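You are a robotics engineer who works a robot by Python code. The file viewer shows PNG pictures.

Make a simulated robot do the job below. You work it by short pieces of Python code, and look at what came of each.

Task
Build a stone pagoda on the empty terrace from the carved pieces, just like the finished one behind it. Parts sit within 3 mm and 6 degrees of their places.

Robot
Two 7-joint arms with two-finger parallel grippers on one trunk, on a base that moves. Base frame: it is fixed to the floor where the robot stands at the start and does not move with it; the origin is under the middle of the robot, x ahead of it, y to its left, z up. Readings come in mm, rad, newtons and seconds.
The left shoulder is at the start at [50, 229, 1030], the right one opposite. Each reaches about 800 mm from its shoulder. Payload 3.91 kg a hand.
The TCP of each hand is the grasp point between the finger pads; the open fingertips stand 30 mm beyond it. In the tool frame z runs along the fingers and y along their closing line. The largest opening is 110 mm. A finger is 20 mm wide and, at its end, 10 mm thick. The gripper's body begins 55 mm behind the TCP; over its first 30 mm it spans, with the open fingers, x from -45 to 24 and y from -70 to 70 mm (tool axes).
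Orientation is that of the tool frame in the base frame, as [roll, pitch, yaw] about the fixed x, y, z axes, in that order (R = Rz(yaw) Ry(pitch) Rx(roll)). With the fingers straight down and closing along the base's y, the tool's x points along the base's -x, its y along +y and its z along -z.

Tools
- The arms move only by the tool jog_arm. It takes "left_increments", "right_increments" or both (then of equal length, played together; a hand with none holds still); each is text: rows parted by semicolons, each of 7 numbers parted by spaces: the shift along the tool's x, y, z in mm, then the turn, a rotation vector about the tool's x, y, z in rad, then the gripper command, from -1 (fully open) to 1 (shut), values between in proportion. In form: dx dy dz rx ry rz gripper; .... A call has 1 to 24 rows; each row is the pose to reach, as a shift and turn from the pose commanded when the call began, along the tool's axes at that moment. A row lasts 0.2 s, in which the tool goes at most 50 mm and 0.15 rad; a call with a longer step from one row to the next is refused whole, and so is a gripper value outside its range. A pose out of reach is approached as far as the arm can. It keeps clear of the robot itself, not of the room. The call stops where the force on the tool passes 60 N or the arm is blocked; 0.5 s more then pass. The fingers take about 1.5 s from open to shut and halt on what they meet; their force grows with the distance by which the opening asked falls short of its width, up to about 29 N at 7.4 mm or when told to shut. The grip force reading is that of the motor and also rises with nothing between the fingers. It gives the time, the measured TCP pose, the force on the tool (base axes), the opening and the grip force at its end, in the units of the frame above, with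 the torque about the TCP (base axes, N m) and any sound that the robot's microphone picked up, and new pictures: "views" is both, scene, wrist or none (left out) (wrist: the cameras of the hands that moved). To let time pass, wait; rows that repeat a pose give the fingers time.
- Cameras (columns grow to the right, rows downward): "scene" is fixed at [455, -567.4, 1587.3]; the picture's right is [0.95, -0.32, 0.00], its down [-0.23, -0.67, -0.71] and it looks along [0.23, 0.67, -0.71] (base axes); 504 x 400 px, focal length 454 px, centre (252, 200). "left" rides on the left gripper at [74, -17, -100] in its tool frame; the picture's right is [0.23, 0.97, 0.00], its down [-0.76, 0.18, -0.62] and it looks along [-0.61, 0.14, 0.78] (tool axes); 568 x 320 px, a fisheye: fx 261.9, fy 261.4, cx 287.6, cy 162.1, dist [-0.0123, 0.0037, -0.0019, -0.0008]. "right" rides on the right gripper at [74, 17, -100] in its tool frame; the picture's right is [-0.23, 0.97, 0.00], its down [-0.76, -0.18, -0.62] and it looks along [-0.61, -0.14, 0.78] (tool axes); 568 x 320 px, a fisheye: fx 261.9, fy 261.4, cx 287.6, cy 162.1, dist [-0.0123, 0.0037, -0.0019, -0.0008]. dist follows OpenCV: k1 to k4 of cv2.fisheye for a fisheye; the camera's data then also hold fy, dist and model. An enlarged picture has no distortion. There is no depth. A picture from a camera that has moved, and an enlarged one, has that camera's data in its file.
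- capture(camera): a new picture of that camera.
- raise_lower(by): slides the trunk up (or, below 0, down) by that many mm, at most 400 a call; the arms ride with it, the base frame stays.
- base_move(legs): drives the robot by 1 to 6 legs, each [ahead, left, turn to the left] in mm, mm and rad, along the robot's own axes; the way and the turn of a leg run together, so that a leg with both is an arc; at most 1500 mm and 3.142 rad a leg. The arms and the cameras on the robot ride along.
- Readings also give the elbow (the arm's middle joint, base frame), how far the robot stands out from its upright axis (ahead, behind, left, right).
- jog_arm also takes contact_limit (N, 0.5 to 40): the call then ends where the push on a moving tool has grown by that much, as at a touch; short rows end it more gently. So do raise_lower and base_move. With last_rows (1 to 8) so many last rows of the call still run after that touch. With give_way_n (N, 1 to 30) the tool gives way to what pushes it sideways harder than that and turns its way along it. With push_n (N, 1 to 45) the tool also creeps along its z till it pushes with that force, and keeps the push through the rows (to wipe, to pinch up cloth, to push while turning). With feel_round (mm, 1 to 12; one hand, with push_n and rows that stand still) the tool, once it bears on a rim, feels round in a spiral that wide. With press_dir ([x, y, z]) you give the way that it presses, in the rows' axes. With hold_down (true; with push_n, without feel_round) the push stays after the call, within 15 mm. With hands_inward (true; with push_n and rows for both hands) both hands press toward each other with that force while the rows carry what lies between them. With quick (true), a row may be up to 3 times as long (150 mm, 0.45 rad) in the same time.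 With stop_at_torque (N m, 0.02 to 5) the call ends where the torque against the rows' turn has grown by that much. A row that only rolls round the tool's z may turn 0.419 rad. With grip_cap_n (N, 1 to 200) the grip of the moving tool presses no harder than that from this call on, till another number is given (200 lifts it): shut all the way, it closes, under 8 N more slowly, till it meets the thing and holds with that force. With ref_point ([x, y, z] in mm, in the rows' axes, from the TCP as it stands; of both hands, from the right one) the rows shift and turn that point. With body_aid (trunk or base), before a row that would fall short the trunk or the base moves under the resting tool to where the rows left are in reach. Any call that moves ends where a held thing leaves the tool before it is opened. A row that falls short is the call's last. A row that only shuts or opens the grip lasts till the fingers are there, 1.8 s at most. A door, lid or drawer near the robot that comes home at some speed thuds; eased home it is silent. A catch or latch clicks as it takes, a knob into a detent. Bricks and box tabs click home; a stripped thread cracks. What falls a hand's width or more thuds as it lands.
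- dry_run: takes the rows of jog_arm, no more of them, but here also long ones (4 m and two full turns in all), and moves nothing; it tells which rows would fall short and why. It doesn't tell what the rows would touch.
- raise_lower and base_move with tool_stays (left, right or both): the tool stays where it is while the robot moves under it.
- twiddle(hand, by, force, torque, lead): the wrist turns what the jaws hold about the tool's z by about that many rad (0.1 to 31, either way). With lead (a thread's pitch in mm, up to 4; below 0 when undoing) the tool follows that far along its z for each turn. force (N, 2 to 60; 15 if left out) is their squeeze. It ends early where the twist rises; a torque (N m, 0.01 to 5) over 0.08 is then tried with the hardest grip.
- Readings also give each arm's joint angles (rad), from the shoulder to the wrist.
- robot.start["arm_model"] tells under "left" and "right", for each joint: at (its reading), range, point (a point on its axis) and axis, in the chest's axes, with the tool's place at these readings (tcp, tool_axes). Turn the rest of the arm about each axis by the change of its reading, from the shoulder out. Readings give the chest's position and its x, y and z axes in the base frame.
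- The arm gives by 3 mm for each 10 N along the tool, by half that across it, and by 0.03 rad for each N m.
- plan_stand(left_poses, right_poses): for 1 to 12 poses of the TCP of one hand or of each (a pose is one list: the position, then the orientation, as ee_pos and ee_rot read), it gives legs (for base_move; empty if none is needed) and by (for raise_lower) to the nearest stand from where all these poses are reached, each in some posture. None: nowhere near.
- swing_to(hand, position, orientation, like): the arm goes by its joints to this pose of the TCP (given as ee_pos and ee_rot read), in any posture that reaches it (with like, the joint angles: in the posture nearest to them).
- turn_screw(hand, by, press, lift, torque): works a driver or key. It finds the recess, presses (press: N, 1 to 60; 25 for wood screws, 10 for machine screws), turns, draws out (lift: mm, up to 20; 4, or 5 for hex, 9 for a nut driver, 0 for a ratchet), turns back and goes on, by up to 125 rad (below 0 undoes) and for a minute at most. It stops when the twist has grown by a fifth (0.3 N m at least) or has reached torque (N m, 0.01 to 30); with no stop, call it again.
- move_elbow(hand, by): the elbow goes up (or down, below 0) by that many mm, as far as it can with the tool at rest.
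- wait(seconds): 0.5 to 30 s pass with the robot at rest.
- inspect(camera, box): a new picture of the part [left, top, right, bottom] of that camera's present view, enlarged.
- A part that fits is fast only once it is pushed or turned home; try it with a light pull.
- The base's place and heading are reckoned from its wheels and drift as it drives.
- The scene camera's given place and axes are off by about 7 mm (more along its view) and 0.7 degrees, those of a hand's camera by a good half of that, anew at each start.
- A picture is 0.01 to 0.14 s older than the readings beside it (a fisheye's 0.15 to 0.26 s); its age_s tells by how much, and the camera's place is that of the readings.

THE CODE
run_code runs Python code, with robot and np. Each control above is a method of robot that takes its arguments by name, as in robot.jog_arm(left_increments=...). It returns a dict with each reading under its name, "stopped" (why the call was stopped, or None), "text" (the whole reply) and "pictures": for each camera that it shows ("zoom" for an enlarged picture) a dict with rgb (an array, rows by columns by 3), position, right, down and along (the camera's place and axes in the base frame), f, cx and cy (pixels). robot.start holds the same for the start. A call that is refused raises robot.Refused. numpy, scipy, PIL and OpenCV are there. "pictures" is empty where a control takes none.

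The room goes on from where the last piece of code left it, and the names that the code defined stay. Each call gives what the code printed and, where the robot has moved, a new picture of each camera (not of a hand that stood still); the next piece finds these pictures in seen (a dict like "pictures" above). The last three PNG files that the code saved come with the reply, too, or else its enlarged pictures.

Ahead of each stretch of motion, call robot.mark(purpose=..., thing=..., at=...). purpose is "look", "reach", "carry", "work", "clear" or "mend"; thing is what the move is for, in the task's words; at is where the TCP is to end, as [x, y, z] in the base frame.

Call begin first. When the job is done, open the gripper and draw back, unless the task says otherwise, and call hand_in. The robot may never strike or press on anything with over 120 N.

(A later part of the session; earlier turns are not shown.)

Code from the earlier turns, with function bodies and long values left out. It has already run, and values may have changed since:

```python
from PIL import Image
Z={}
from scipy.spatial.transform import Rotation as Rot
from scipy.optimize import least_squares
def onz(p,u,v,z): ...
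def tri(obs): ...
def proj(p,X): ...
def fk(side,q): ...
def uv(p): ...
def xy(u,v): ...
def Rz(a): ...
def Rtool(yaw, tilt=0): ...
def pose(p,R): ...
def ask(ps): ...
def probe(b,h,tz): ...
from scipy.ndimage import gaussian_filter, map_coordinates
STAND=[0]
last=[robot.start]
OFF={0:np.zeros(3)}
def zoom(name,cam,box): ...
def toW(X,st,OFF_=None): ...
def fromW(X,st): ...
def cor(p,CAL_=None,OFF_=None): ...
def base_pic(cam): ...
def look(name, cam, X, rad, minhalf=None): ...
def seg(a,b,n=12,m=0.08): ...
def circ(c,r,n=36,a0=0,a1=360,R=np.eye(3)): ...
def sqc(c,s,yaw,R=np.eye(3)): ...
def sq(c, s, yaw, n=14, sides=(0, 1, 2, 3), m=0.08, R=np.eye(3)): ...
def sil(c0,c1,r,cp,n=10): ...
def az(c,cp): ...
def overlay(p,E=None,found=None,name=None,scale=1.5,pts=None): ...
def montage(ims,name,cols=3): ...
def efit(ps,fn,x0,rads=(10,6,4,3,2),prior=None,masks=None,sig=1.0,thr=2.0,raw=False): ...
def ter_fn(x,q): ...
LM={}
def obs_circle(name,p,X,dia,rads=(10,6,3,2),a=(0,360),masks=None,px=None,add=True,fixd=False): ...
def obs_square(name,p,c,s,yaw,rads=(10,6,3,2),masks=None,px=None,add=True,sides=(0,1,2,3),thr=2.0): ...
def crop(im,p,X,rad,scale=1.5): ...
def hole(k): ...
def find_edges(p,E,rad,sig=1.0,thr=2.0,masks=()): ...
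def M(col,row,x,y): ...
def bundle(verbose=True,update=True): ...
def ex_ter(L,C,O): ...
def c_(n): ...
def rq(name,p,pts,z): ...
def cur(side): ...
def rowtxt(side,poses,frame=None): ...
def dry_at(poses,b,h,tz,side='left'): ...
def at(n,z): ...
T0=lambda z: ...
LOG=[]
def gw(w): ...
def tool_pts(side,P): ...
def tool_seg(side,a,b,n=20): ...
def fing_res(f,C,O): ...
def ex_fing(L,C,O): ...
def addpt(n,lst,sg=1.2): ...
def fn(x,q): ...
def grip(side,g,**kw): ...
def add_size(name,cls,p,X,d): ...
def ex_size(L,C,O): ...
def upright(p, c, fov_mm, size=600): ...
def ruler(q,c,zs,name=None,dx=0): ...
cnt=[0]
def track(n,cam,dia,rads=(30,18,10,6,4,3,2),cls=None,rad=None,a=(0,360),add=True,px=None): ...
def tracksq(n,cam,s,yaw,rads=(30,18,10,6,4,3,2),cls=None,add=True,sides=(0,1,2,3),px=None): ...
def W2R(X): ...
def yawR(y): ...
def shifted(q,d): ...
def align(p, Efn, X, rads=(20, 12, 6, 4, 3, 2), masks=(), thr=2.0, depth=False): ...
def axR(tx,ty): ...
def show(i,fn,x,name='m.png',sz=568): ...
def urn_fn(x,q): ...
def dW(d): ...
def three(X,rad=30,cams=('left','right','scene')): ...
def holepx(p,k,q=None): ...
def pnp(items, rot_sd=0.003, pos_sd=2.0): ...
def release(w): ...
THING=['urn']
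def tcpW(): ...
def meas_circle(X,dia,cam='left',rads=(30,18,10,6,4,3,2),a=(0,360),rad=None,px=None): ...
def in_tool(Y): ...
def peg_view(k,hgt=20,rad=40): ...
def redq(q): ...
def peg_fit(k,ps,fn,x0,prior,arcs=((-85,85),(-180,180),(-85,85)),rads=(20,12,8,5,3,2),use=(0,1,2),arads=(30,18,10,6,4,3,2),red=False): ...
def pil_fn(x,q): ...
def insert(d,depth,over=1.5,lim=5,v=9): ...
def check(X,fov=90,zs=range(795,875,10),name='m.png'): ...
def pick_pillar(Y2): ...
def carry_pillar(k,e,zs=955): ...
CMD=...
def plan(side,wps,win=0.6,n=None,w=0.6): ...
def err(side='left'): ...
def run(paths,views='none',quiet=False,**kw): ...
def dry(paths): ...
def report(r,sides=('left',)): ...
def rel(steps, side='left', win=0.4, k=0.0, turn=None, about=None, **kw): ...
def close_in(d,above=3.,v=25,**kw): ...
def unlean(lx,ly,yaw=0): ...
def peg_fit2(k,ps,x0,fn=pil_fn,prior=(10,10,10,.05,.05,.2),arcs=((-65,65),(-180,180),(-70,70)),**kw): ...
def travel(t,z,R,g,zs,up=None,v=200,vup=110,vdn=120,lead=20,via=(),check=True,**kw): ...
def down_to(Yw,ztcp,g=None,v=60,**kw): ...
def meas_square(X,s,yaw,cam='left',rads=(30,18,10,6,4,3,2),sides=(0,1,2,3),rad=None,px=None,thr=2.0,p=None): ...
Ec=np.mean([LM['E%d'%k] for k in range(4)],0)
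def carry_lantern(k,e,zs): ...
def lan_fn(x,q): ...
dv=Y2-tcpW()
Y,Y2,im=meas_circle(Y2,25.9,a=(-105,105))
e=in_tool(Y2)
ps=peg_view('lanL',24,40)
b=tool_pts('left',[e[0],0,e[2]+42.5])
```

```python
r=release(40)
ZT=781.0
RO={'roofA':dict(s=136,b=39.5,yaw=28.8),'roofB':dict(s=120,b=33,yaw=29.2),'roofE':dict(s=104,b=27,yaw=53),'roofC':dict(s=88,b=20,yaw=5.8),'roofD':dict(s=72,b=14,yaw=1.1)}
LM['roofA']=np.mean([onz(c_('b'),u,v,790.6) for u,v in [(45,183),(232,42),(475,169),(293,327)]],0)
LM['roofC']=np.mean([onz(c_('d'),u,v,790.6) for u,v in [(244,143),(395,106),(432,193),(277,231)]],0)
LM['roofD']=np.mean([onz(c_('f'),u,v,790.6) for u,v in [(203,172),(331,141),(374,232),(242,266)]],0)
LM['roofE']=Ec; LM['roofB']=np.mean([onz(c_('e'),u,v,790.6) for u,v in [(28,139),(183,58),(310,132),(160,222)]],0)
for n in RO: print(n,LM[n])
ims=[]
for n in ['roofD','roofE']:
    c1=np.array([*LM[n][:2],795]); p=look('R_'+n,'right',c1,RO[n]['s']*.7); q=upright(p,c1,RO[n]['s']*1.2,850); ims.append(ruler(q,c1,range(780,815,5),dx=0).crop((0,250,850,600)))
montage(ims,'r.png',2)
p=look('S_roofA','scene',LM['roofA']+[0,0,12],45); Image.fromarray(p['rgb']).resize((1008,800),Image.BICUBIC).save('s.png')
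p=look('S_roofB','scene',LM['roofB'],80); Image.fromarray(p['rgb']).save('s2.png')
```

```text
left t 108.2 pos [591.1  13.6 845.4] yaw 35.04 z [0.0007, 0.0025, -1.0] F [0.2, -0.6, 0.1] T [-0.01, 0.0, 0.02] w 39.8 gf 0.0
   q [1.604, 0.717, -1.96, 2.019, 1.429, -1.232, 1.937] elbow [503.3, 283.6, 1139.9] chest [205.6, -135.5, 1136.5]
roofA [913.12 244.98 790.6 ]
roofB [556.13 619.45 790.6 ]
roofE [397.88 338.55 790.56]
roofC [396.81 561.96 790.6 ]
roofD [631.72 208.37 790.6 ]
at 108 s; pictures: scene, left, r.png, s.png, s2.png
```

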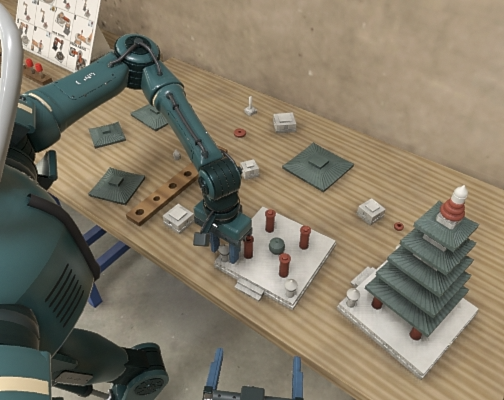

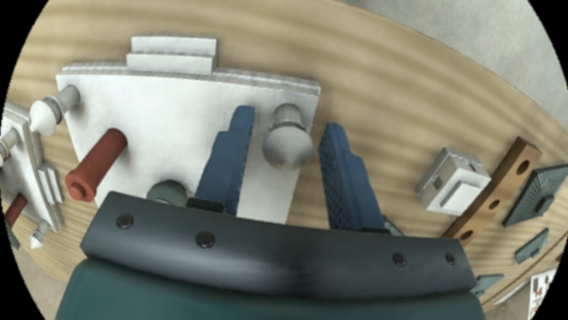

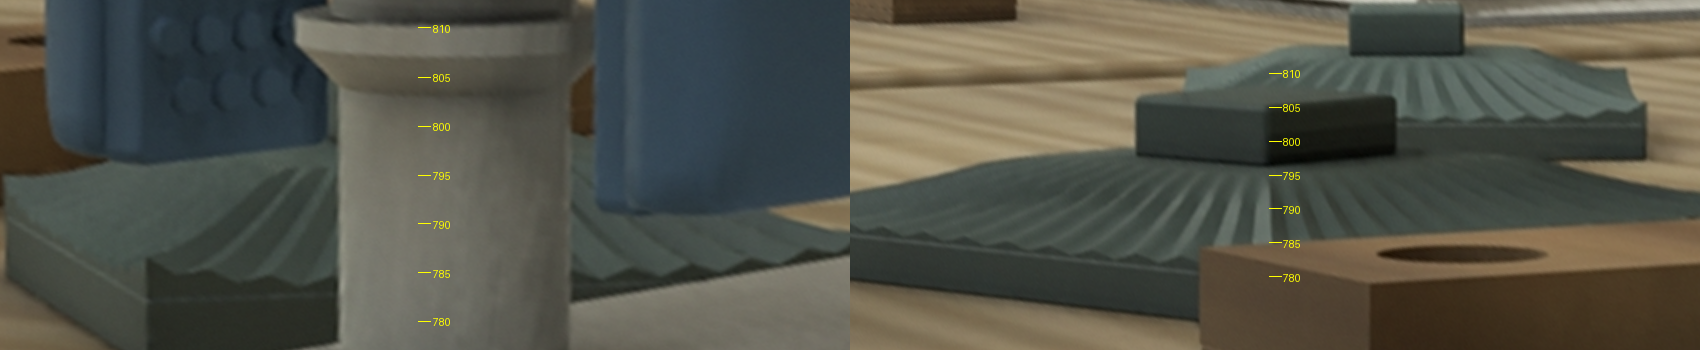

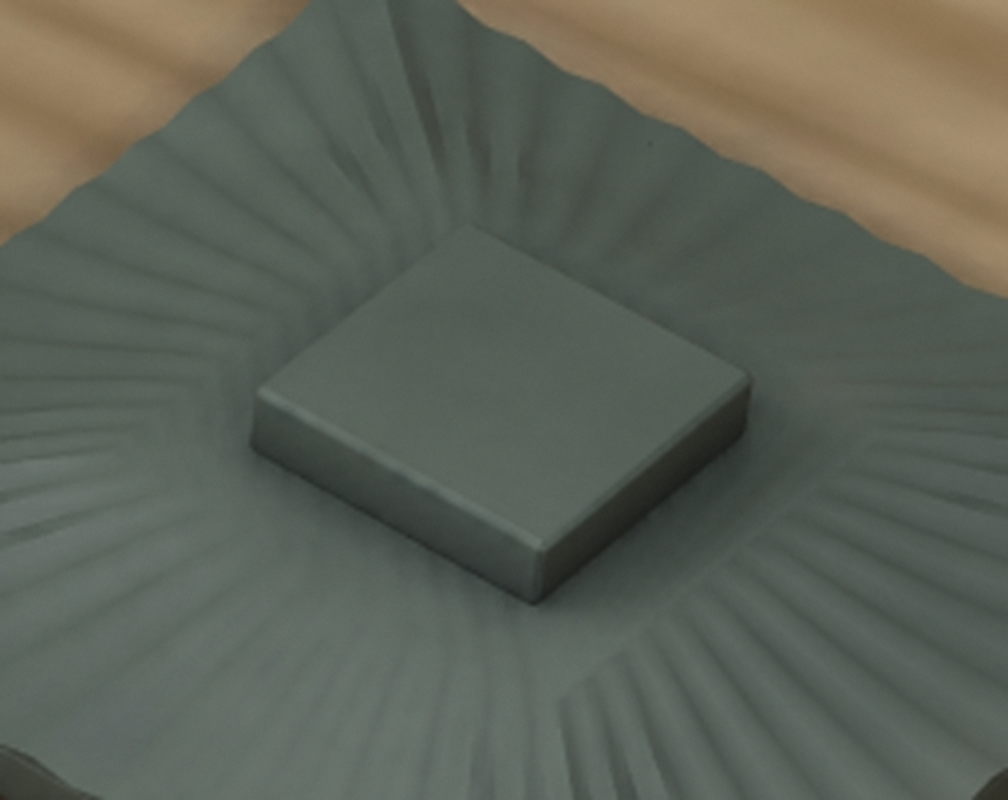

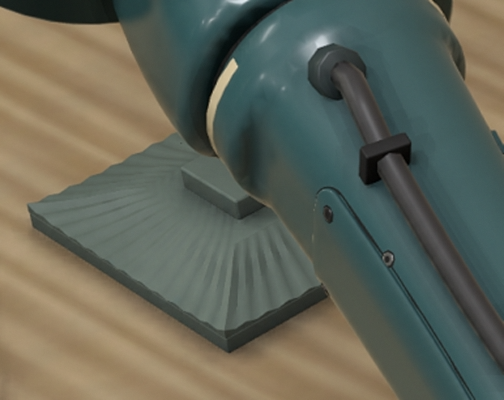

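```python
def basepose():
    x,y,h=last[0]['robot x, y, heading']; return np.array([x,y,0.]),h
def leg_to(bw,hdeg):
    b,h=basepose(); t=W2R([bw[0],bw[1],0]); th=np.radians(yawR(hdeg))-h
    d=Rz(-np.degrees(h+th/2))@(t-b)/np.sinc(th/2/np.pi); return [float(d[0]),float(d[1]),float(th)]
def pre_pose(Xw,yaw,tilt,bw,hdeg):
    # pose in the present reported frame that the drive will carry to Xw
    b,h=basepose(); loc=Rz(-hdeg)@(np.array(Xw)-[bw[0],bw[1],0]); return b+Rz(np.degrees(h))@loc,Rtool(yaw-hdeg+np.degrees(h),tilt)
def drive(bw,hdeg):
    b0,h0=basepose(); leg=leg_to(bw,hdeg); print('leg',leg)
    r=robot.base_move(legs=[leg]); last[0]=r; LOG.append(r); b1,h1=basepose(); Q=Rz(np.degrees(h1-h0))
    for s in CMD: CMD[s]=(Q@(CMD[s][0]-b0)+b1,Q@CMD[s][1])
    OFF[STAND[0]+1]=OFF[STAND[0]].copy(); STAND[0]+=1; report(r,('left','right')); print(r['robot x, y, heading'],'err',err('left')); return r
B2=xy(170,-240); THING[0]='big roof'
pp,Rp=pre_pose([*LM['roofA'][:2],880],28.8,0,B2,-15); print(pp)
robot.mark(purpose='reach',thing='big roof',at=[913,245,828])
p0=CMD['left'][0]
PL=plan('left',[(p0+[0,0,50],None,None,110),(p0+[5,20,70],None,None,200),(pp+[-8,-20,25],Rp,gw(58),200),(pp,None,None,110)])
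pr,Rr=CMD['right']
PR=plan('right',[(pr+[-20,20,0],Rz(13)@Rr,None,20)],n=len(PL))
dd=dry({'left':PL,'right':PR}); print(len(PL),dd); assert all('every row' in s for s in dd)
r=run({'left':PL,'right':PR})
r=drive(B2,-15)
```

```text
[731.87 359.28 880.  ]
16 ['every row is in reach', 'every row is in reach']
left t 112.0 pos [731.3 358.5 878.7] yaw 43.52 z [0.0032, -0.0005, -1.0] F [0.5, 0.0, 0.0] T [-0.01, 0.01, 0.0] w 57.8 gf 0.0
   q [1.593, 1.011, -1.874, 1.051, 1.724, -1.328, 0.78] elbow [438.3, 344.2, 1135.5] chest [205.9, -135.5, 1138.8]
right t 112.0 pos [ 535.8 -265.6  909. ] yaw 77.62 z [0.2062, 0.9434, -0.2598] F [-0.3, -0.5, -1.0] T [0.02, -0.03, 0.01] w 109.9 gf 0.0
   q [1.597, 1.255, -2.321, 2.199, -2.793, -0.4, -2.506] elbow [364.5, -655.4, 1127.5] chest [205.9, -135.5, 1138.8]
   err [-0.57 -0.78 -1.3  -0.5  -3.24 -3.86] F [0.5, 0.0, 0.0]
leg [66.87906707786394, 47.70781371570213, -0.2649173379129822]
left t 113.5 pos [912.3 245.  879.5] yaw 28.57 z [0.0061, -0.0008, -1.0] F [-0.3, -0.4, -0.2] T [0.0, 0.0, 0.0] w 57.8 gf 0.0
   q [1.593, 1.011, -1.874, 1.051, 1.724, -1.328, 0.78] elbow [626.6, 309.7, 1139.3] chest [279.1, -97.6, 1139.5]
right t 113.5 pos [ 564.  -307.1  908.7] yaw 62.84 z [0.4402, 0.8598, -0.2588] F [-0.2, 0.6, -0.1] T [-0.01, 0.04, 0.01] w 109.9 gf 0.1
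   q [1.597, 1.253, -2.32, 2.201, -2.791, -0.398, -2.505] elbow [298.9, -637.7, 1127.2] chest [279.1, -97.6, 1139.5]
[279.7, -97.7, -0.265] err (array([-4.7 ,  0.67, -0.5 ]), array([-0.  , -0.01, -0.  ]))
at 113 s; pictures: scene, right, left
```

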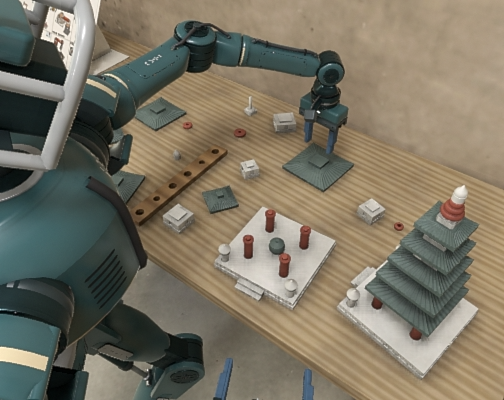

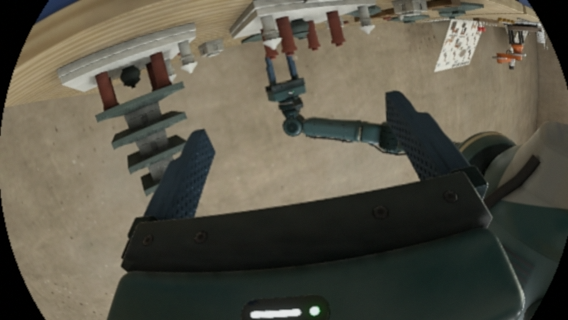

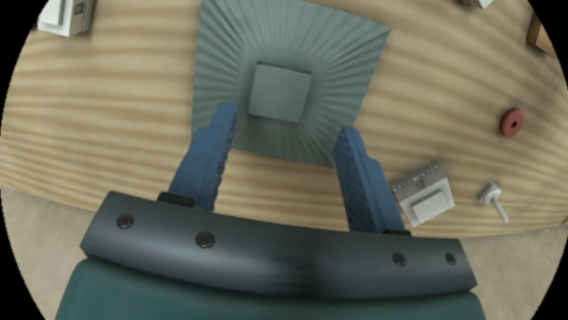

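```python
CMD['left']=(cur('left')[0]+[.3,.4,.8],Rot.from_rotvec([0.0005,0.003,0.003]).as_matrix()@cur('left')[1]); CMD['right']=cur('right')
def facing(c,s,yaw,cp,R=np.eye(3)):
    l=(R@Rz(yaw)).T@(cp-np.array(c)); return [k for k,v in enumerate([l[1],-l[0],-l[1],l[0]]) if v>s/2]
def roof_edges(c,yaw,s,b,q,R=np.eye(3),boss=True,he=7.,outer=(0,1,2,3)):
    c=np.array(c,float); cp=q['position']; ax=R[:,2]; E=[]
    f=facing(c,s,yaw,cp,R); nf=[k for k in range(4) if k not in f and k in outer]; f=[k for k in f if k in outer]
    if f: E.append(sq(c,s,yaw,20,f,R=R))
    if nf: E.append(sq(c+ax*he,s,yaw,20,nf,m=.2,R=R))
    if boss:
        E.append(sq(c+ax*25.8,b-.7,yaw,14,m=.12,R=R))
    return np.vstack(E)
pL=look('L_roofA','left',LM['roofA']+[0,0,10],95); pS=look('S_roofA2','scene',LM['roofA'],100)
fn=lambda x,q: roof_edges([x[0],x[1],ZT],x[2],x[3],x[4],q)
x,i=efit(Z['b'],fn,[*LM['roofA'][:2],28.8,136,39.5],rads=(5,3,2,2),prior=[5,5,2,1,1],thr=1); print('scene',x,i['med'],i['n']); ims=[i['ims'][0]]
LM['roofA'][:2]=x[:2]; RO['roofA'].update(yaw=x[2])
fn=lambda x,q: roof_edges(x[:3],x[3],136,x[4],q)
x,i=efit(pL,fn,[*LM['roofA'][:2],ZT,28.8,39.5],rads=(25,14,8,5,3,2),prior=[8,8,5,2,.5],thr=1); print('left',x,i['med'],i['n'],'tcp',tcpW()); ims.append(i['ims'][0])
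montage(ims,'m.png')
```

```text
scene [912.52 244.45  28.83 136.17  42.34] 0.19 [112]
left [914.42 242.6  780.37  28.84  39.37] 0.21 [131] tcp [909.47 247.45 879.5 ]
at 113 s; pictures: m.png
```

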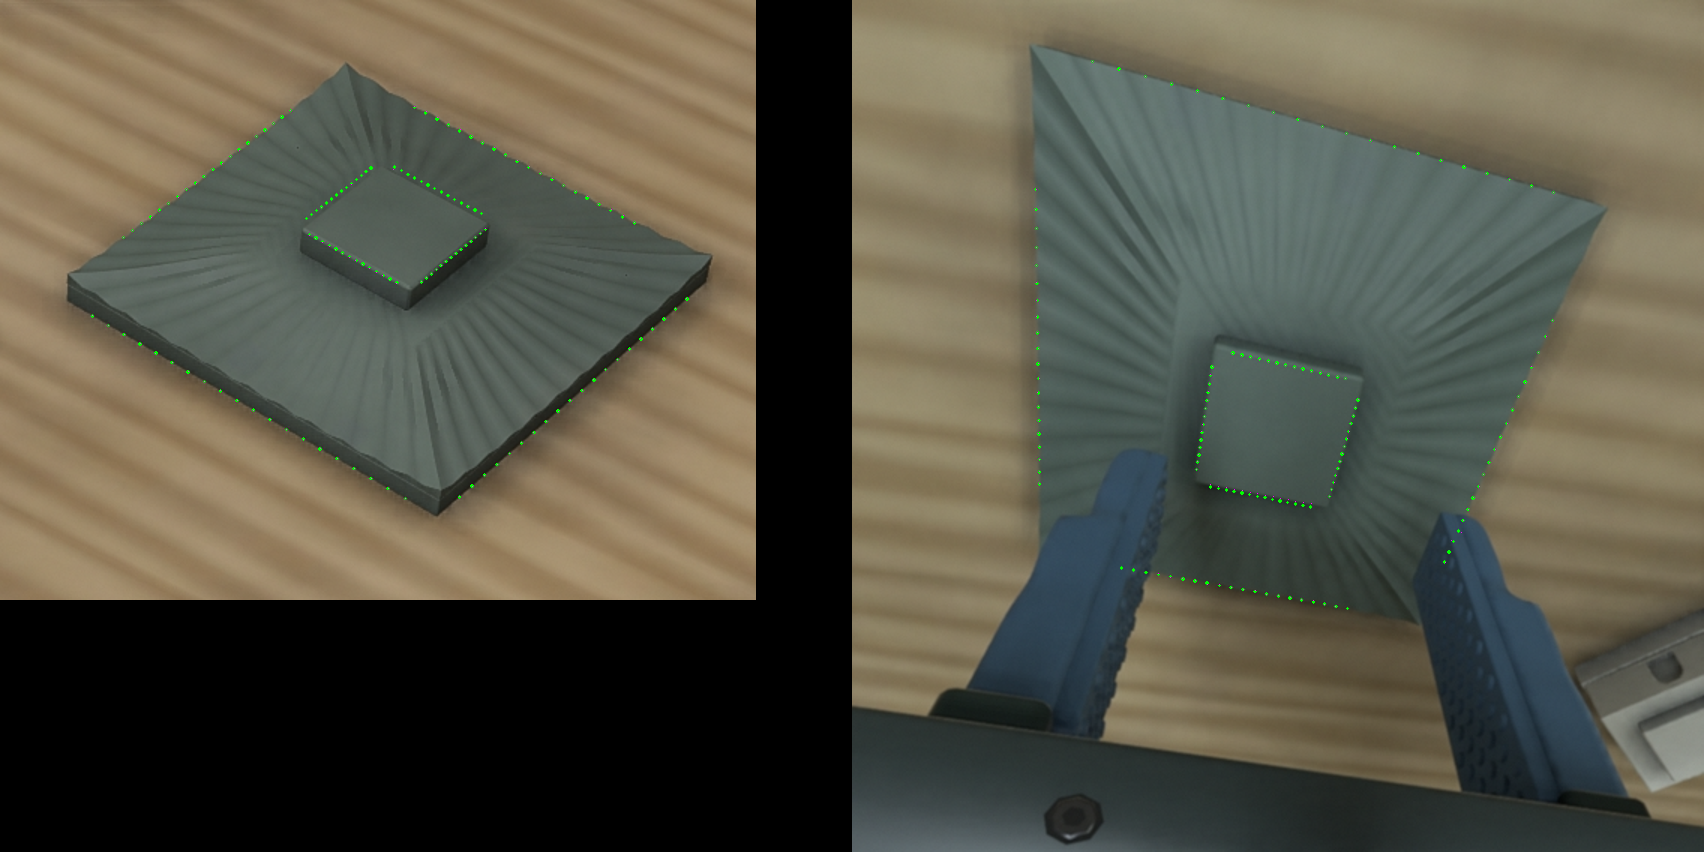

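```python
FL=28.5
def roof_meas(n,c,yaw,rads=(20,12,8,5,3,2),name='o.png',outer=(0,1,2,3)):
    s,b=RO[n]['s'],RO[n]['b']; cnt[0]+=1; p=look('M%d'%cnt[0],'left',np.array(c)+[0,0,15],s*.68)
    fn=lambda x,q: roof_edges(x[:3],x[3],s,b,q,outer=outer)
    x,i=efit(p,fn,[*c,yaw],rads=rads,prior=[8,8,5,2],thr=1); i['ims'][0].save(name)
    R=cur('left')[1]; ty=np.degrees(np.arctan2(-R[0,1],R[1,1]))+np.degrees(OFF[STAND[0]][2])
    e=in_tool(x[:3]+[0,0,17]); print('roof',x,i['med'],i['n'],'flat top in tool',e,'gap %.1f'%(e[2]-FL),'yaw-tool %.2f'%((x[3]-ty+45)%90-45)); return x,e
xr=x[:4].copy()
r=down_to(xr,xr[2]+17+FL+0.8,g=gw(54),v=40,contact_limit=4)
xr,e=roof_meas('roofA',xr[:3],xr[3])
```

```text
err [-2.03 -0.33 -0.77  3.09  1.24 -4.98] F [0.6, 0.1, 2.6]
   moved [  3.2  -4.8 -52.8] asked [  4.93  -4.87 -52.83]
roof [912.36 243.   781.07  28.75] 0.22 [131] flat top in tool [ 0.21  0.41 28.63] gap 0.1 yaw-tool 0.06
at 117 s; pictures: scene, left, o.png
```

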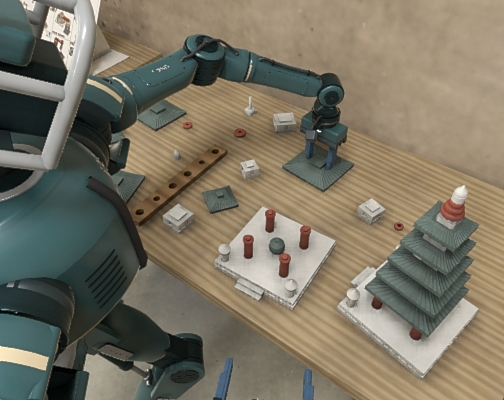

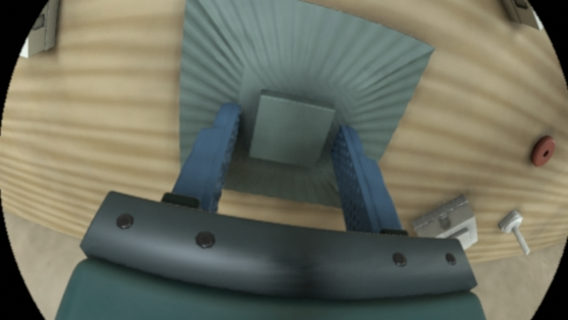

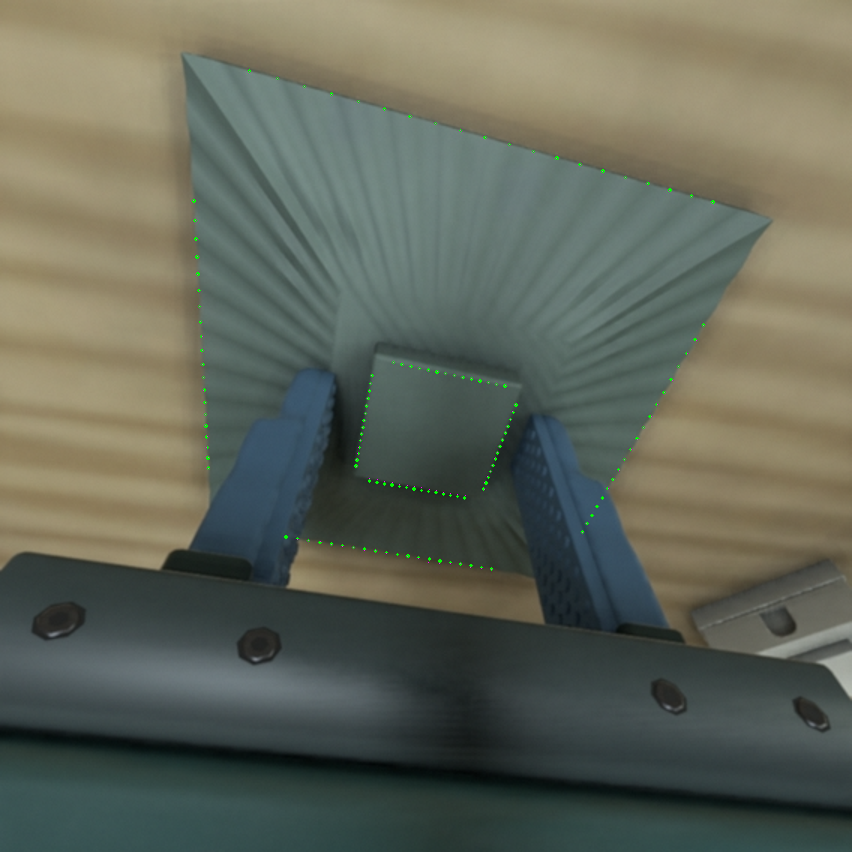

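```python
OFF[2][:2]+=[-1.0,1.6]
r=grip('left',1.)
xr,e=roof_meas('roofA',xr[:3]+[-1,1.6,0],xr[3])
assert 36<r['left_gripper_width']<41
hc=LM['hC']; P4=np.array([LM['h'+k] for k in('FL','FR','BL','BR')]); PCN=P4.mean(0); a=(P4[2]-P4[0])+(P4[3]-P4[1]); PYAW=np.degrees(np.arctan2(a[1],a[0])); print(PCN,PYAW)
t=W2R(PCN)
robot.mark(purpose='carry',thing='big roof',at=[t[0],t[1],902])
r=travel(t,922,Rtool(yawR(PYAW)),None,zs=945,up=70,vup=80,v=150,vdn=60,lead=10)
```

```text
left t 117.9 pos [915.3 240.5 826.8] yaw 28.62 z [0.0032, 0.0024, -1.0] F [0.8, -0.5, 2.7] T [0.01, 0.03, 0.01] w 40.0 gf 29.1
   q [1.466, 0.949, -1.855, 0.962, 1.733, -1.232, 0.756] elbow [639.3, 291.1, 1113.7] chest [279.1, -97.4, 1139.5]
roof [912.33 244.43 781.02  28.79] 0.31 [124] flat top in tool [-0.56 -0.53 28.78] gap 0.3 yaw-tool -0.07
[700.7    2.06 802.35] 38.1326331782139
22 rows; every row is in reach
left t 122.6 pos [703.5   1.3 921.7] yaw 37.62 z [0.0026, -0.0, -1.0] F [-0.1, -0.3, -5.9] T [0.02, 0.02, 0.0] w 40.0 gf 29.6
   q [1.749, 0.934, -1.874, 2.108, 1.578, -1.381, 2.077] elbow [639.0, 289.3, 1167.4] chest [279.3, -97.0, 1138.3]
   err [-0.01  2.43 -0.3  -0.03 -2.56 -4.83] F [-0.1, -0.3, -5.9]
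at 123 s; pictures: scene, left, o.png
```

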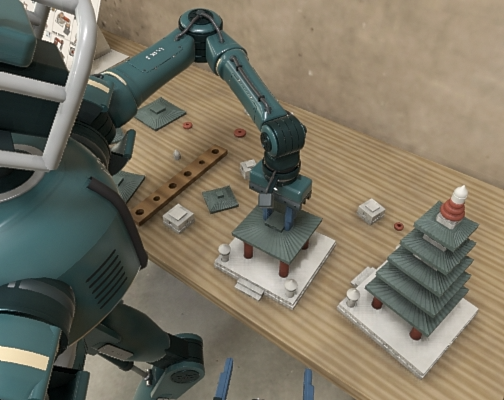

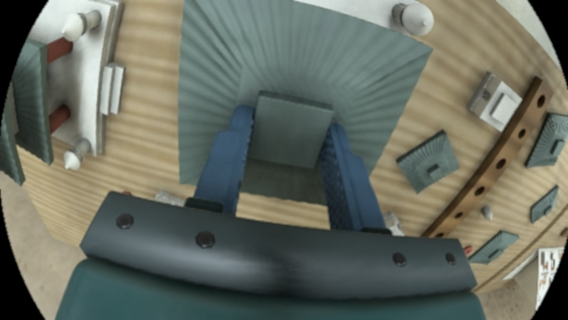

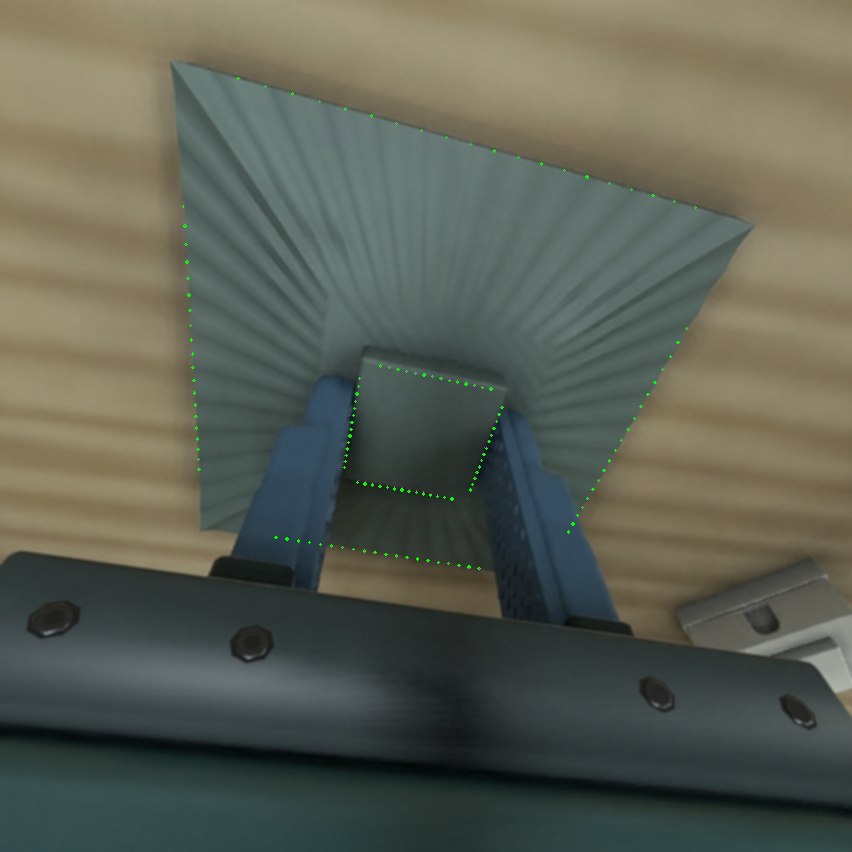

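```python
ZTER=802.35; ZCAP=ZTER+54
pR=look('R_A1','right',PCN+[0,0,50],125); pS=look('S_A1','scene',PCN+[0,0,45],125); pL=zoom('L_A1','left',[150,0,460,210])
def ter_edges(q,sides=(0,1,2,3)): return sq(PCN,191.8,PYAW,24,sides,m=.04)
def pil_edges(q,keys=('FL','FR','BL','BR'),z=(4,42)): return np.vstack([sil(LM['h'+k]+[0,0,z[0]],LM['h'+k]+[0,0,z[1]],10,q['position'],10) for k in keys])
tr=tool_pts('left',[-.56,-.53,28.78+17]); print(tr)
ims=[]
for p in(pL,pR,pS):
    q=cor(p); ims.append(overlay(q,np.vstack([ter_edges(q),pil_edges(q),sq(tr,136,PYAW-.3,20)])))
ims[0].save('a.png'); ims[1].rotate(180).save('b.png'); ims[2].save('c.png')
```

```text
[701.56   4.41 875.92]
at 123 s; pictures: a.png, b.png, c.png
```

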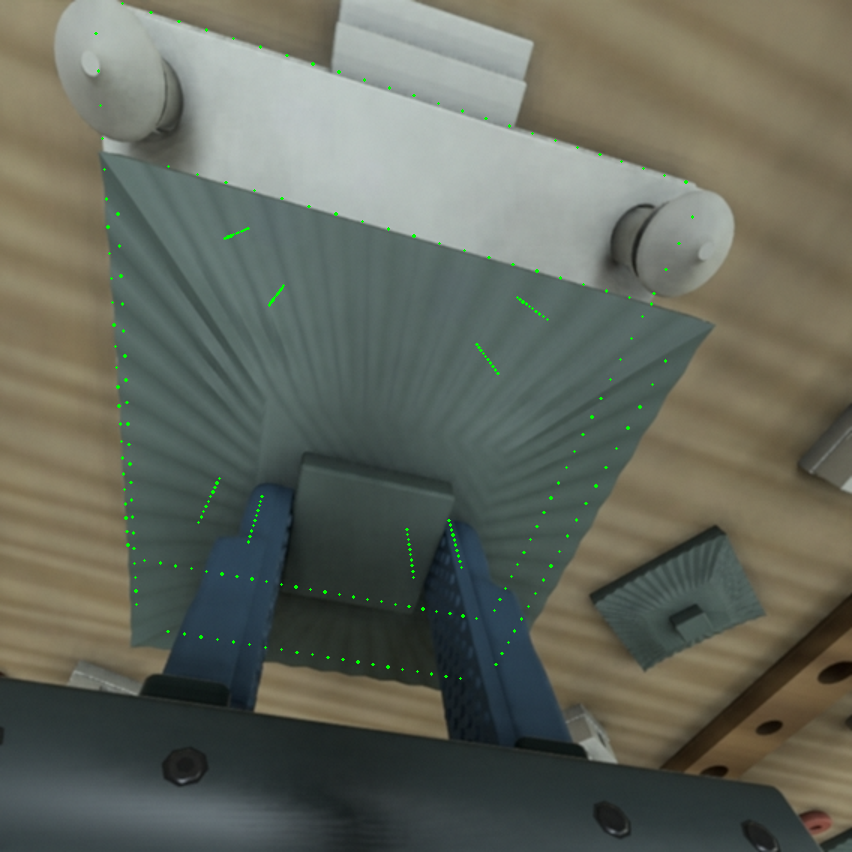

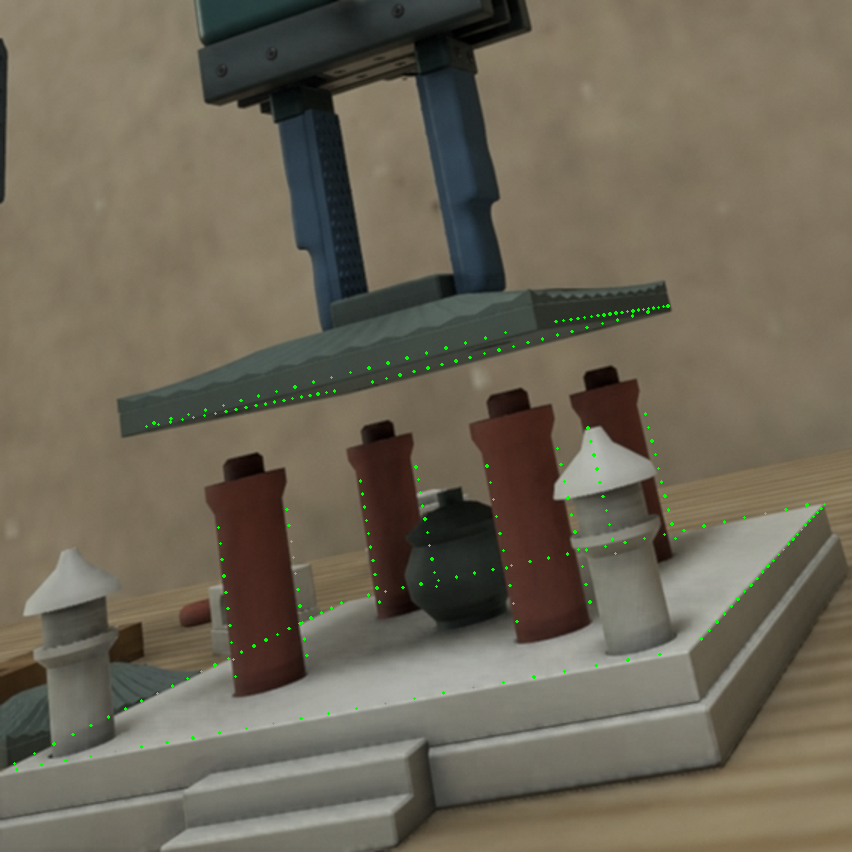

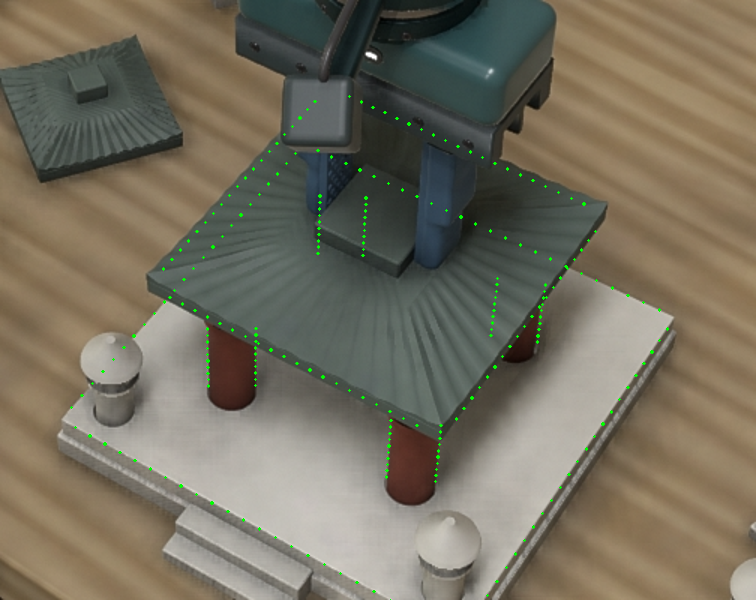

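```python
def movedq(q,x,X):
    Q=Rot.from_rotvec(x[3:6]).as_matrix(); q2=dict(q); q2['position']=Q@(q['position']-X)+X+x[:3]
    for k in('right','down','along'): q2[k]=Q@q[k]
    return q2
def align6(p,Efn,X,rads=(12,8,5,3,2),sd=(3,3,2,.003,.003,.006),thr=1.5,masks=(),q=None):
    q=q or cor(p); x=np.zeros(6); E=Efn(q); X=np.array(X,float)
    for k in('_g1',):
        if k not in q: q[k]=[gaussian_filter(q['rgb'][:,:,j].astype(float),1.0) for j in range(3)]
    for rad in rads:
        f,n,ok=find_edges(movedq(q,x,X),E,rad,1.0,thr,masks)
        s=least_squares(lambda x:np.r_[((proj(movedq(q,x,X),E[:,:3])-f)*n).sum(1)[ok],x/np.array(sd)],x,loss='cauchy',f_scale=max(.6,rad/4),x_scale=np.array(sd)); x=s.x
    q=movedq(q,x,X); q['E0']=E; q['x6']=x; print('  align6',p['cam'],x[:3],np.degrees(x[3:]),'med %.2f'%np.median(abs(s.fun)),int(ok.sum()),'/',len(ok)); return q
def Rfix(q):
    cp=q['position']; E=[ter_edges(q,(1,2)),pil_edges(q,('FL','FR'),(4,42)),pil_edges(q,('BL',),(28,42))]
    for k in('FL','FR','BL','BR'):
        c=LM['h'+k]+[0,0,54]; a0=az(c,cp); E+=[circ(c,12,4,a0+35,a0+75),circ(c,12,4,a0-75,a0-35),sil(c+[0,0,-3.5],c+[0,0,-.7],12,cp,3)]
    for k in('lanL','lanR'): E.append(sil(LM['h'+k]+[0,0,2],LM['h'+k]+[0,0,17],8,cp,6))
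    return np.vstack(E)
def Sfix(q): return np.vstack([ter_edges(q,(1,2)),pil_edges(q,('FL','FR'),(2,18))])
def Lfix(q): return np.vstack([seg(*sqc(PCN,191.8,PYAW)[[1,2]],30,.12)]+[circ(LM['h'+k]+[0,0,33.3],12.95,24) for k in('lanL','lanR')])
qR=align6(pR,Rfix,PCN+[0,0,50]); qS=align6(pS,Sfix,PCN,rads=(3,2,2),sd=(.3,.3,.3,1e-4,1e-4,1e-4)); qL=align6(pL,Lfix,PCN+[0,0,70],rads=(8,5,3,2),sd=(3,3,2,.002,.002,.006))
def held_roof_fn(s,b):
    def fn(x,q):
        c=x[:3]; R=axR(x[4],x[5]); cp=q['position']
        if q['cam']=='right':
            C=sqc(c,s,x[3],R); ax=R[:,2]; below=(cp-c)@ax<0
            f=facing(c,s,x[3],cp,R); E=[sq(c,s,x[3],20,[k for k in range(4) if k not in f] if below else f,R=R,m=.04)]
            o=np.argsort([((az(cp,k)-az(cp,c)+180)%360) for k in C]); E+=[seg(C[k]+ax*1.2,C[k]+ax*8,8,0) for k in(o[0],o[-1])]
            return np.vstack(E)
        return roof_edges(c,x[3],s,b,q,R,boss=False)
    return fn
fnA=held_roof_fn(136,40.3)
x,i=efit([qL,qR,qS],fnA,[tr[0],tr[1],tr[2]-2,PYAW-.3,0,0],rads=(12,8,5,3,2),prior=[8,8,8,2,.02,.02],raw=True,thr=1.5)
print('roof-target',x[:3]-[PCN[0],PCN[1],ZCAP],'yaw',x[3]-PYAW,'lean',np.degrees(x[4:]),i['med'],i['n']); show(i,fnA,x,sz=640)
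for j,q in enumerate([qL,qR,qS]):
    y,ii=efit([q],fnA,x,rads=(3,2),prior=[3,3,3,1,.003,.003],raw=True,thr=1.5); print(q['cam'],y[:3]-[PCN[0],PCN[1],ZCAP],y[3]-PYAW,np.degrees(y[4:]),ii['med'])
```

```text
align6 right [ 0.34 -1.73  0.71] [-0.08  0.08 -0.11] med 0.27 187 / 188
  align6 scene [-0.08 -0.12  0.01] [-0.  0. -0.] med 0.24 82 / 88
  align6 left [-0.76  0.04 -1.95] [-0.02 -0.    0.26] med 0.50 71 / 78
roof-target [ 0.14  2.59 17.55] yaw 0.06888034249841013 lean [ 0.37 -0.77] 0.49 [73, 54, 75]
left [-0.01  2.75 17.86] 0.14010737346416136 [ 0.39 -0.66] 0.19
right [ 0.91  2.86 18.56] 0.12619952354711472 [0.12 0.26] 0.05
scene [ 1.12  3.83 15.58] -0.43365138123751024 [-0.39 -0.69] 0.28
at 123 s; pictures: m.png
```

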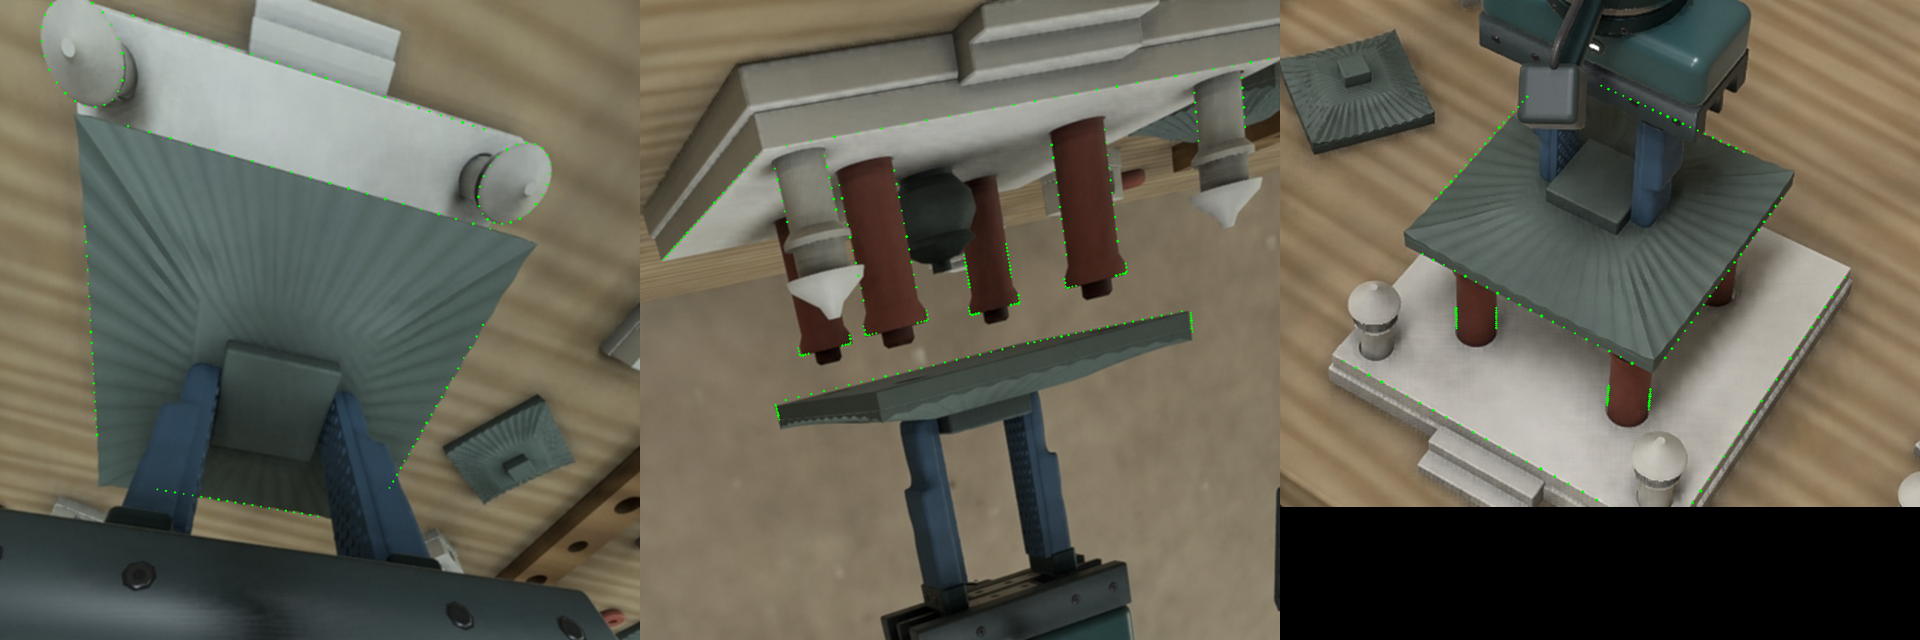

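```python
x0=[PCN[0]+.5,PCN[1]+2.7,ZCAP+18.3,PYAW,0.001,0.003]
x,i=efit([qL,qR,qS],fnA,x0,rads=(5,3,2),prior=[8,8,8,2,.0002,.0002],raw=True,thr=1.5)
print('roof-target',x[:3]-[PCN[0],PCN[1],ZCAP],'yaw',x[3]-PYAW,'lean',np.degrees(x[4:]),i['med'],i['n'])
for j,q in enumerate([qL,qR,qS]):
    for zs in (3,.001):
        y,ii=efit([q],fnA,[*x[:2],ZCAP+18.4,*x[3:]],rads=(4,3,2),prior=[3,3,zs,1,.0002,.0002],raw=True,thr=1.5); print(q['cam'],y[:3]-[PCN[0],PCN[1],ZCAP],round(y[3]-PYAW,2),np.degrees(y[4:]),ii['med'])
p2=look('S_A1b','scene',PCN+[-10,-70,70],55); q2=movedq(cor(p2),qS['x6'],PCN); overlay(q2,np.vstack([fnA(x,q2),Sfix(q2)]),name='c.png',scale=2)
p2=look('R_A1b','right',PCN+[0,-30,68],55); q2=movedq(cor(p2),qR['x6'],PCN+[0,0,50]); overlay(q2,np.vstack([sq(x[:3],136,x[3],40),Rfix(q2)]),scale=1.6).rotate(180).save('b.png')
```

```text
roof-target [-0.26  2.95 18.39] yaw 0.0641860118508717 lean [0.06 0.17] 0.49 [73, 48, 74]
left [-0.26  3.03 18.17] 0.09 [0.06 0.17] 0.22
left [-0.3   3.03 18.4 ] 0.1 [0.06 0.17] 0.15
right [ 0.87  2.72 18.49] 0.19 [0.06 0.17] 0.11
right [ 0.42  1.42 18.4 ] 0.67 [0.06 0.17] 0.11
scene [-0.03  1.78 17.85] -0.24 [0.06 0.17] 0.2
scene [-0.22  1.36 18.4 ] -0.23 [0.06 0.17] 0.23
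at 123 s; pictures: c.png, b.png
```

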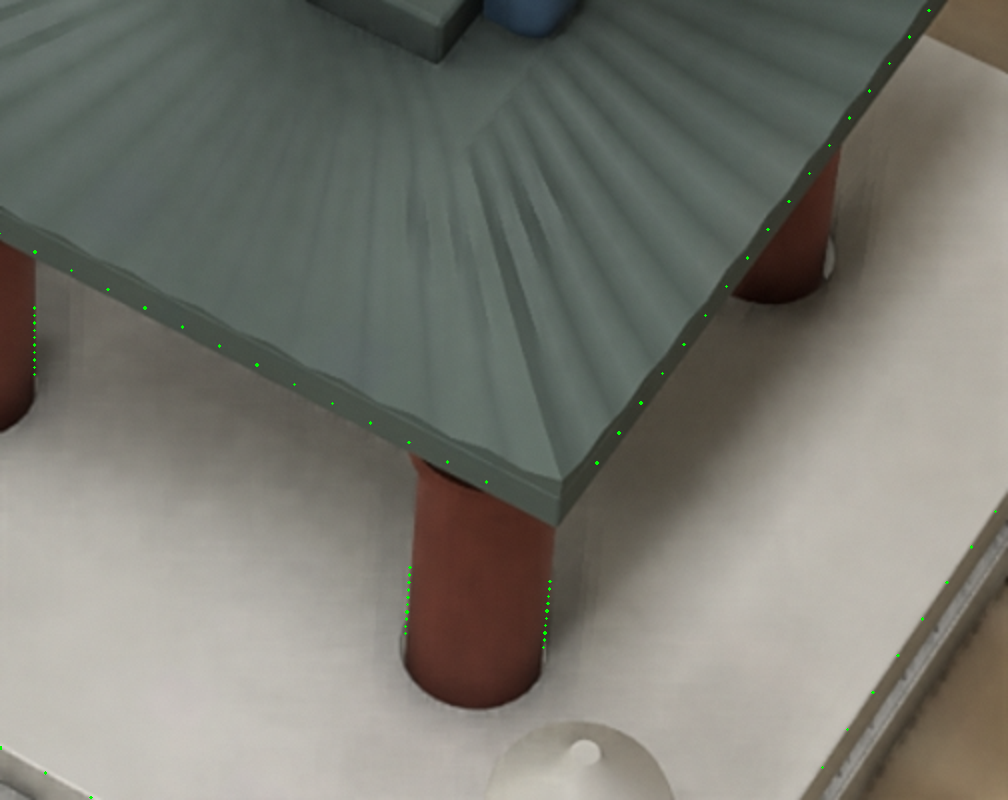

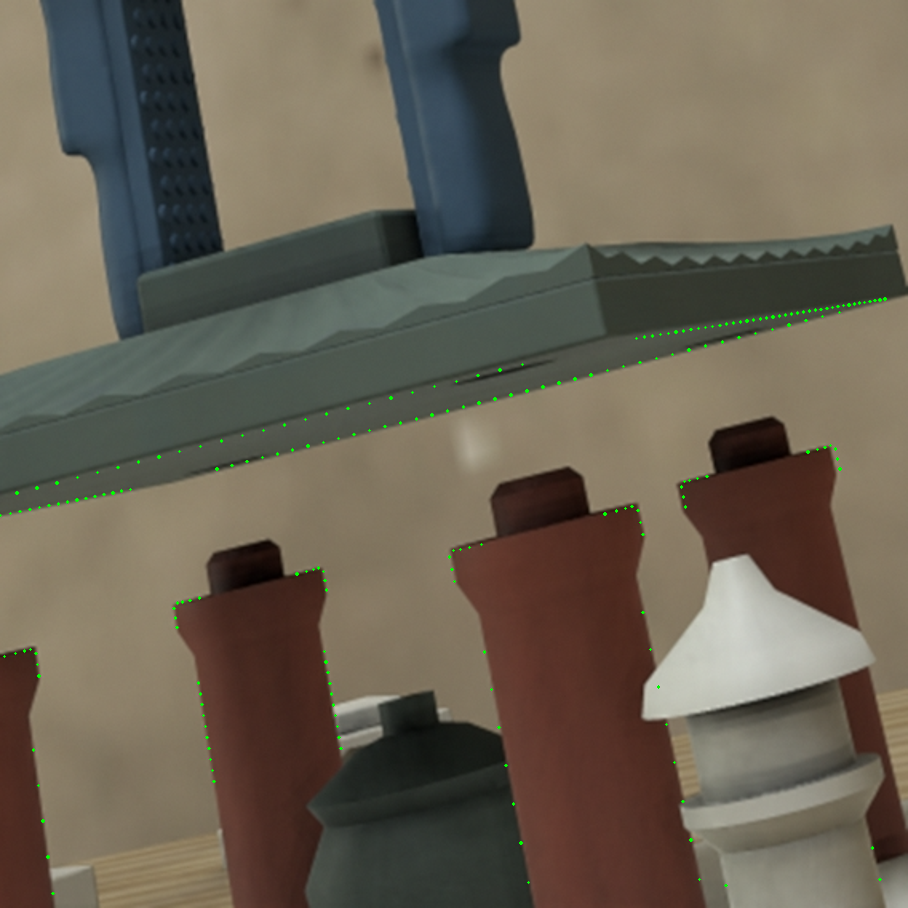

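```python
r=close_in(np.array([0,1.6,18.4]),above=8.5,v=20)
def fitA(z0,dxy=(0,0)):
    global qR,qS
    cnt[0]+=1; pR=look('R%d'%cnt[0],'right',PCN+[0,0,50],125); pS=look('S%d'%cnt[0],'scene',PCN+[0,-10,50],112)
    qR=align6(pR,Rfix,PCN+[0,0,50]); qS=cor(pS); qS['E0']=Sfix(qS)
    x0=[PCN[0]+dxy[0],PCN[1]+dxy[1],ZCAP+z0,PYAW,0.001,0.003]
    x,i=efit([qR,qS],fnA,x0,rads=(8,5,3,2),prior=[8,8,8,2,.001,.001],raw=True,thr=1.5)
    print('roof-target',x[:3]-[PCN[0],PCN[1],ZCAP],'yaw',round(x[3]-PYAW,2),'lean',np.degrees(x[4:]),i['med'],i['n']); show(i,fnA,x,sz=800)
    for q in (qR,qS):
        y,ii=efit([q],fnA,x,rads=(4,3,2),prior=[3,3,3 if q is qR else .001,1,.0002,.0002],raw=True,thr=1.5); print(q['cam'],y[:3]-[PCN[0],PCN[1],ZCAP],round(y[3]-PYAW,2),ii['med'])
    return x
x=fitA(9)
```

```text
err [-1.6   1.43 -2.5  -0.03 -2.56 -4.83] F [0.7, -0.3, -7.0]
   moved [ -1.6  -2.6 -12.1] asked [-0.01 -1.6  -9.9 ]
  align6 right [ 0.29 -1.58  0.52] [-0.05  0.11 -0.12] med 0.26 187 / 188
Traceback (most recent call last):
  File "code85", line 13, in <module>
    x=fitA(9)
  File "code85", line 8, in fitA
    x,i=efit([qR,qS],fnA,x0,rads=(8,5,3,2),prior=[8,8,8,2,.001,.001],raw=True,thr=1.5)
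        ~~~~^^^^^^^^^^^^^^^^^^^^^^^^^^^^^^^^^^^^^^^^^^^^^^^^^^^^^^^^^^^^^^^^^^^^^^^^^^
  File "code17", line 93, in efit
    s=least_squares(res,x,loss='cauchy',f_scale=max(0.6,rad/4),x_scale='jac'); x=s.x
  File "code17", line 90, in res
    r=[(((proj(q,fn(x,q)[:,:3])-f)*n).sum(1))[ok] for q,(f,n,ok) in zip(qs,F)]
          ~~~~~~~~~~~~~~~~~~~~~^~
ValueError: operands could not be broadcast together with shapes (36,2) (56,2)
at 124 s; pictures: scene, left, 719_zoom.png, 720_zoom.png
```

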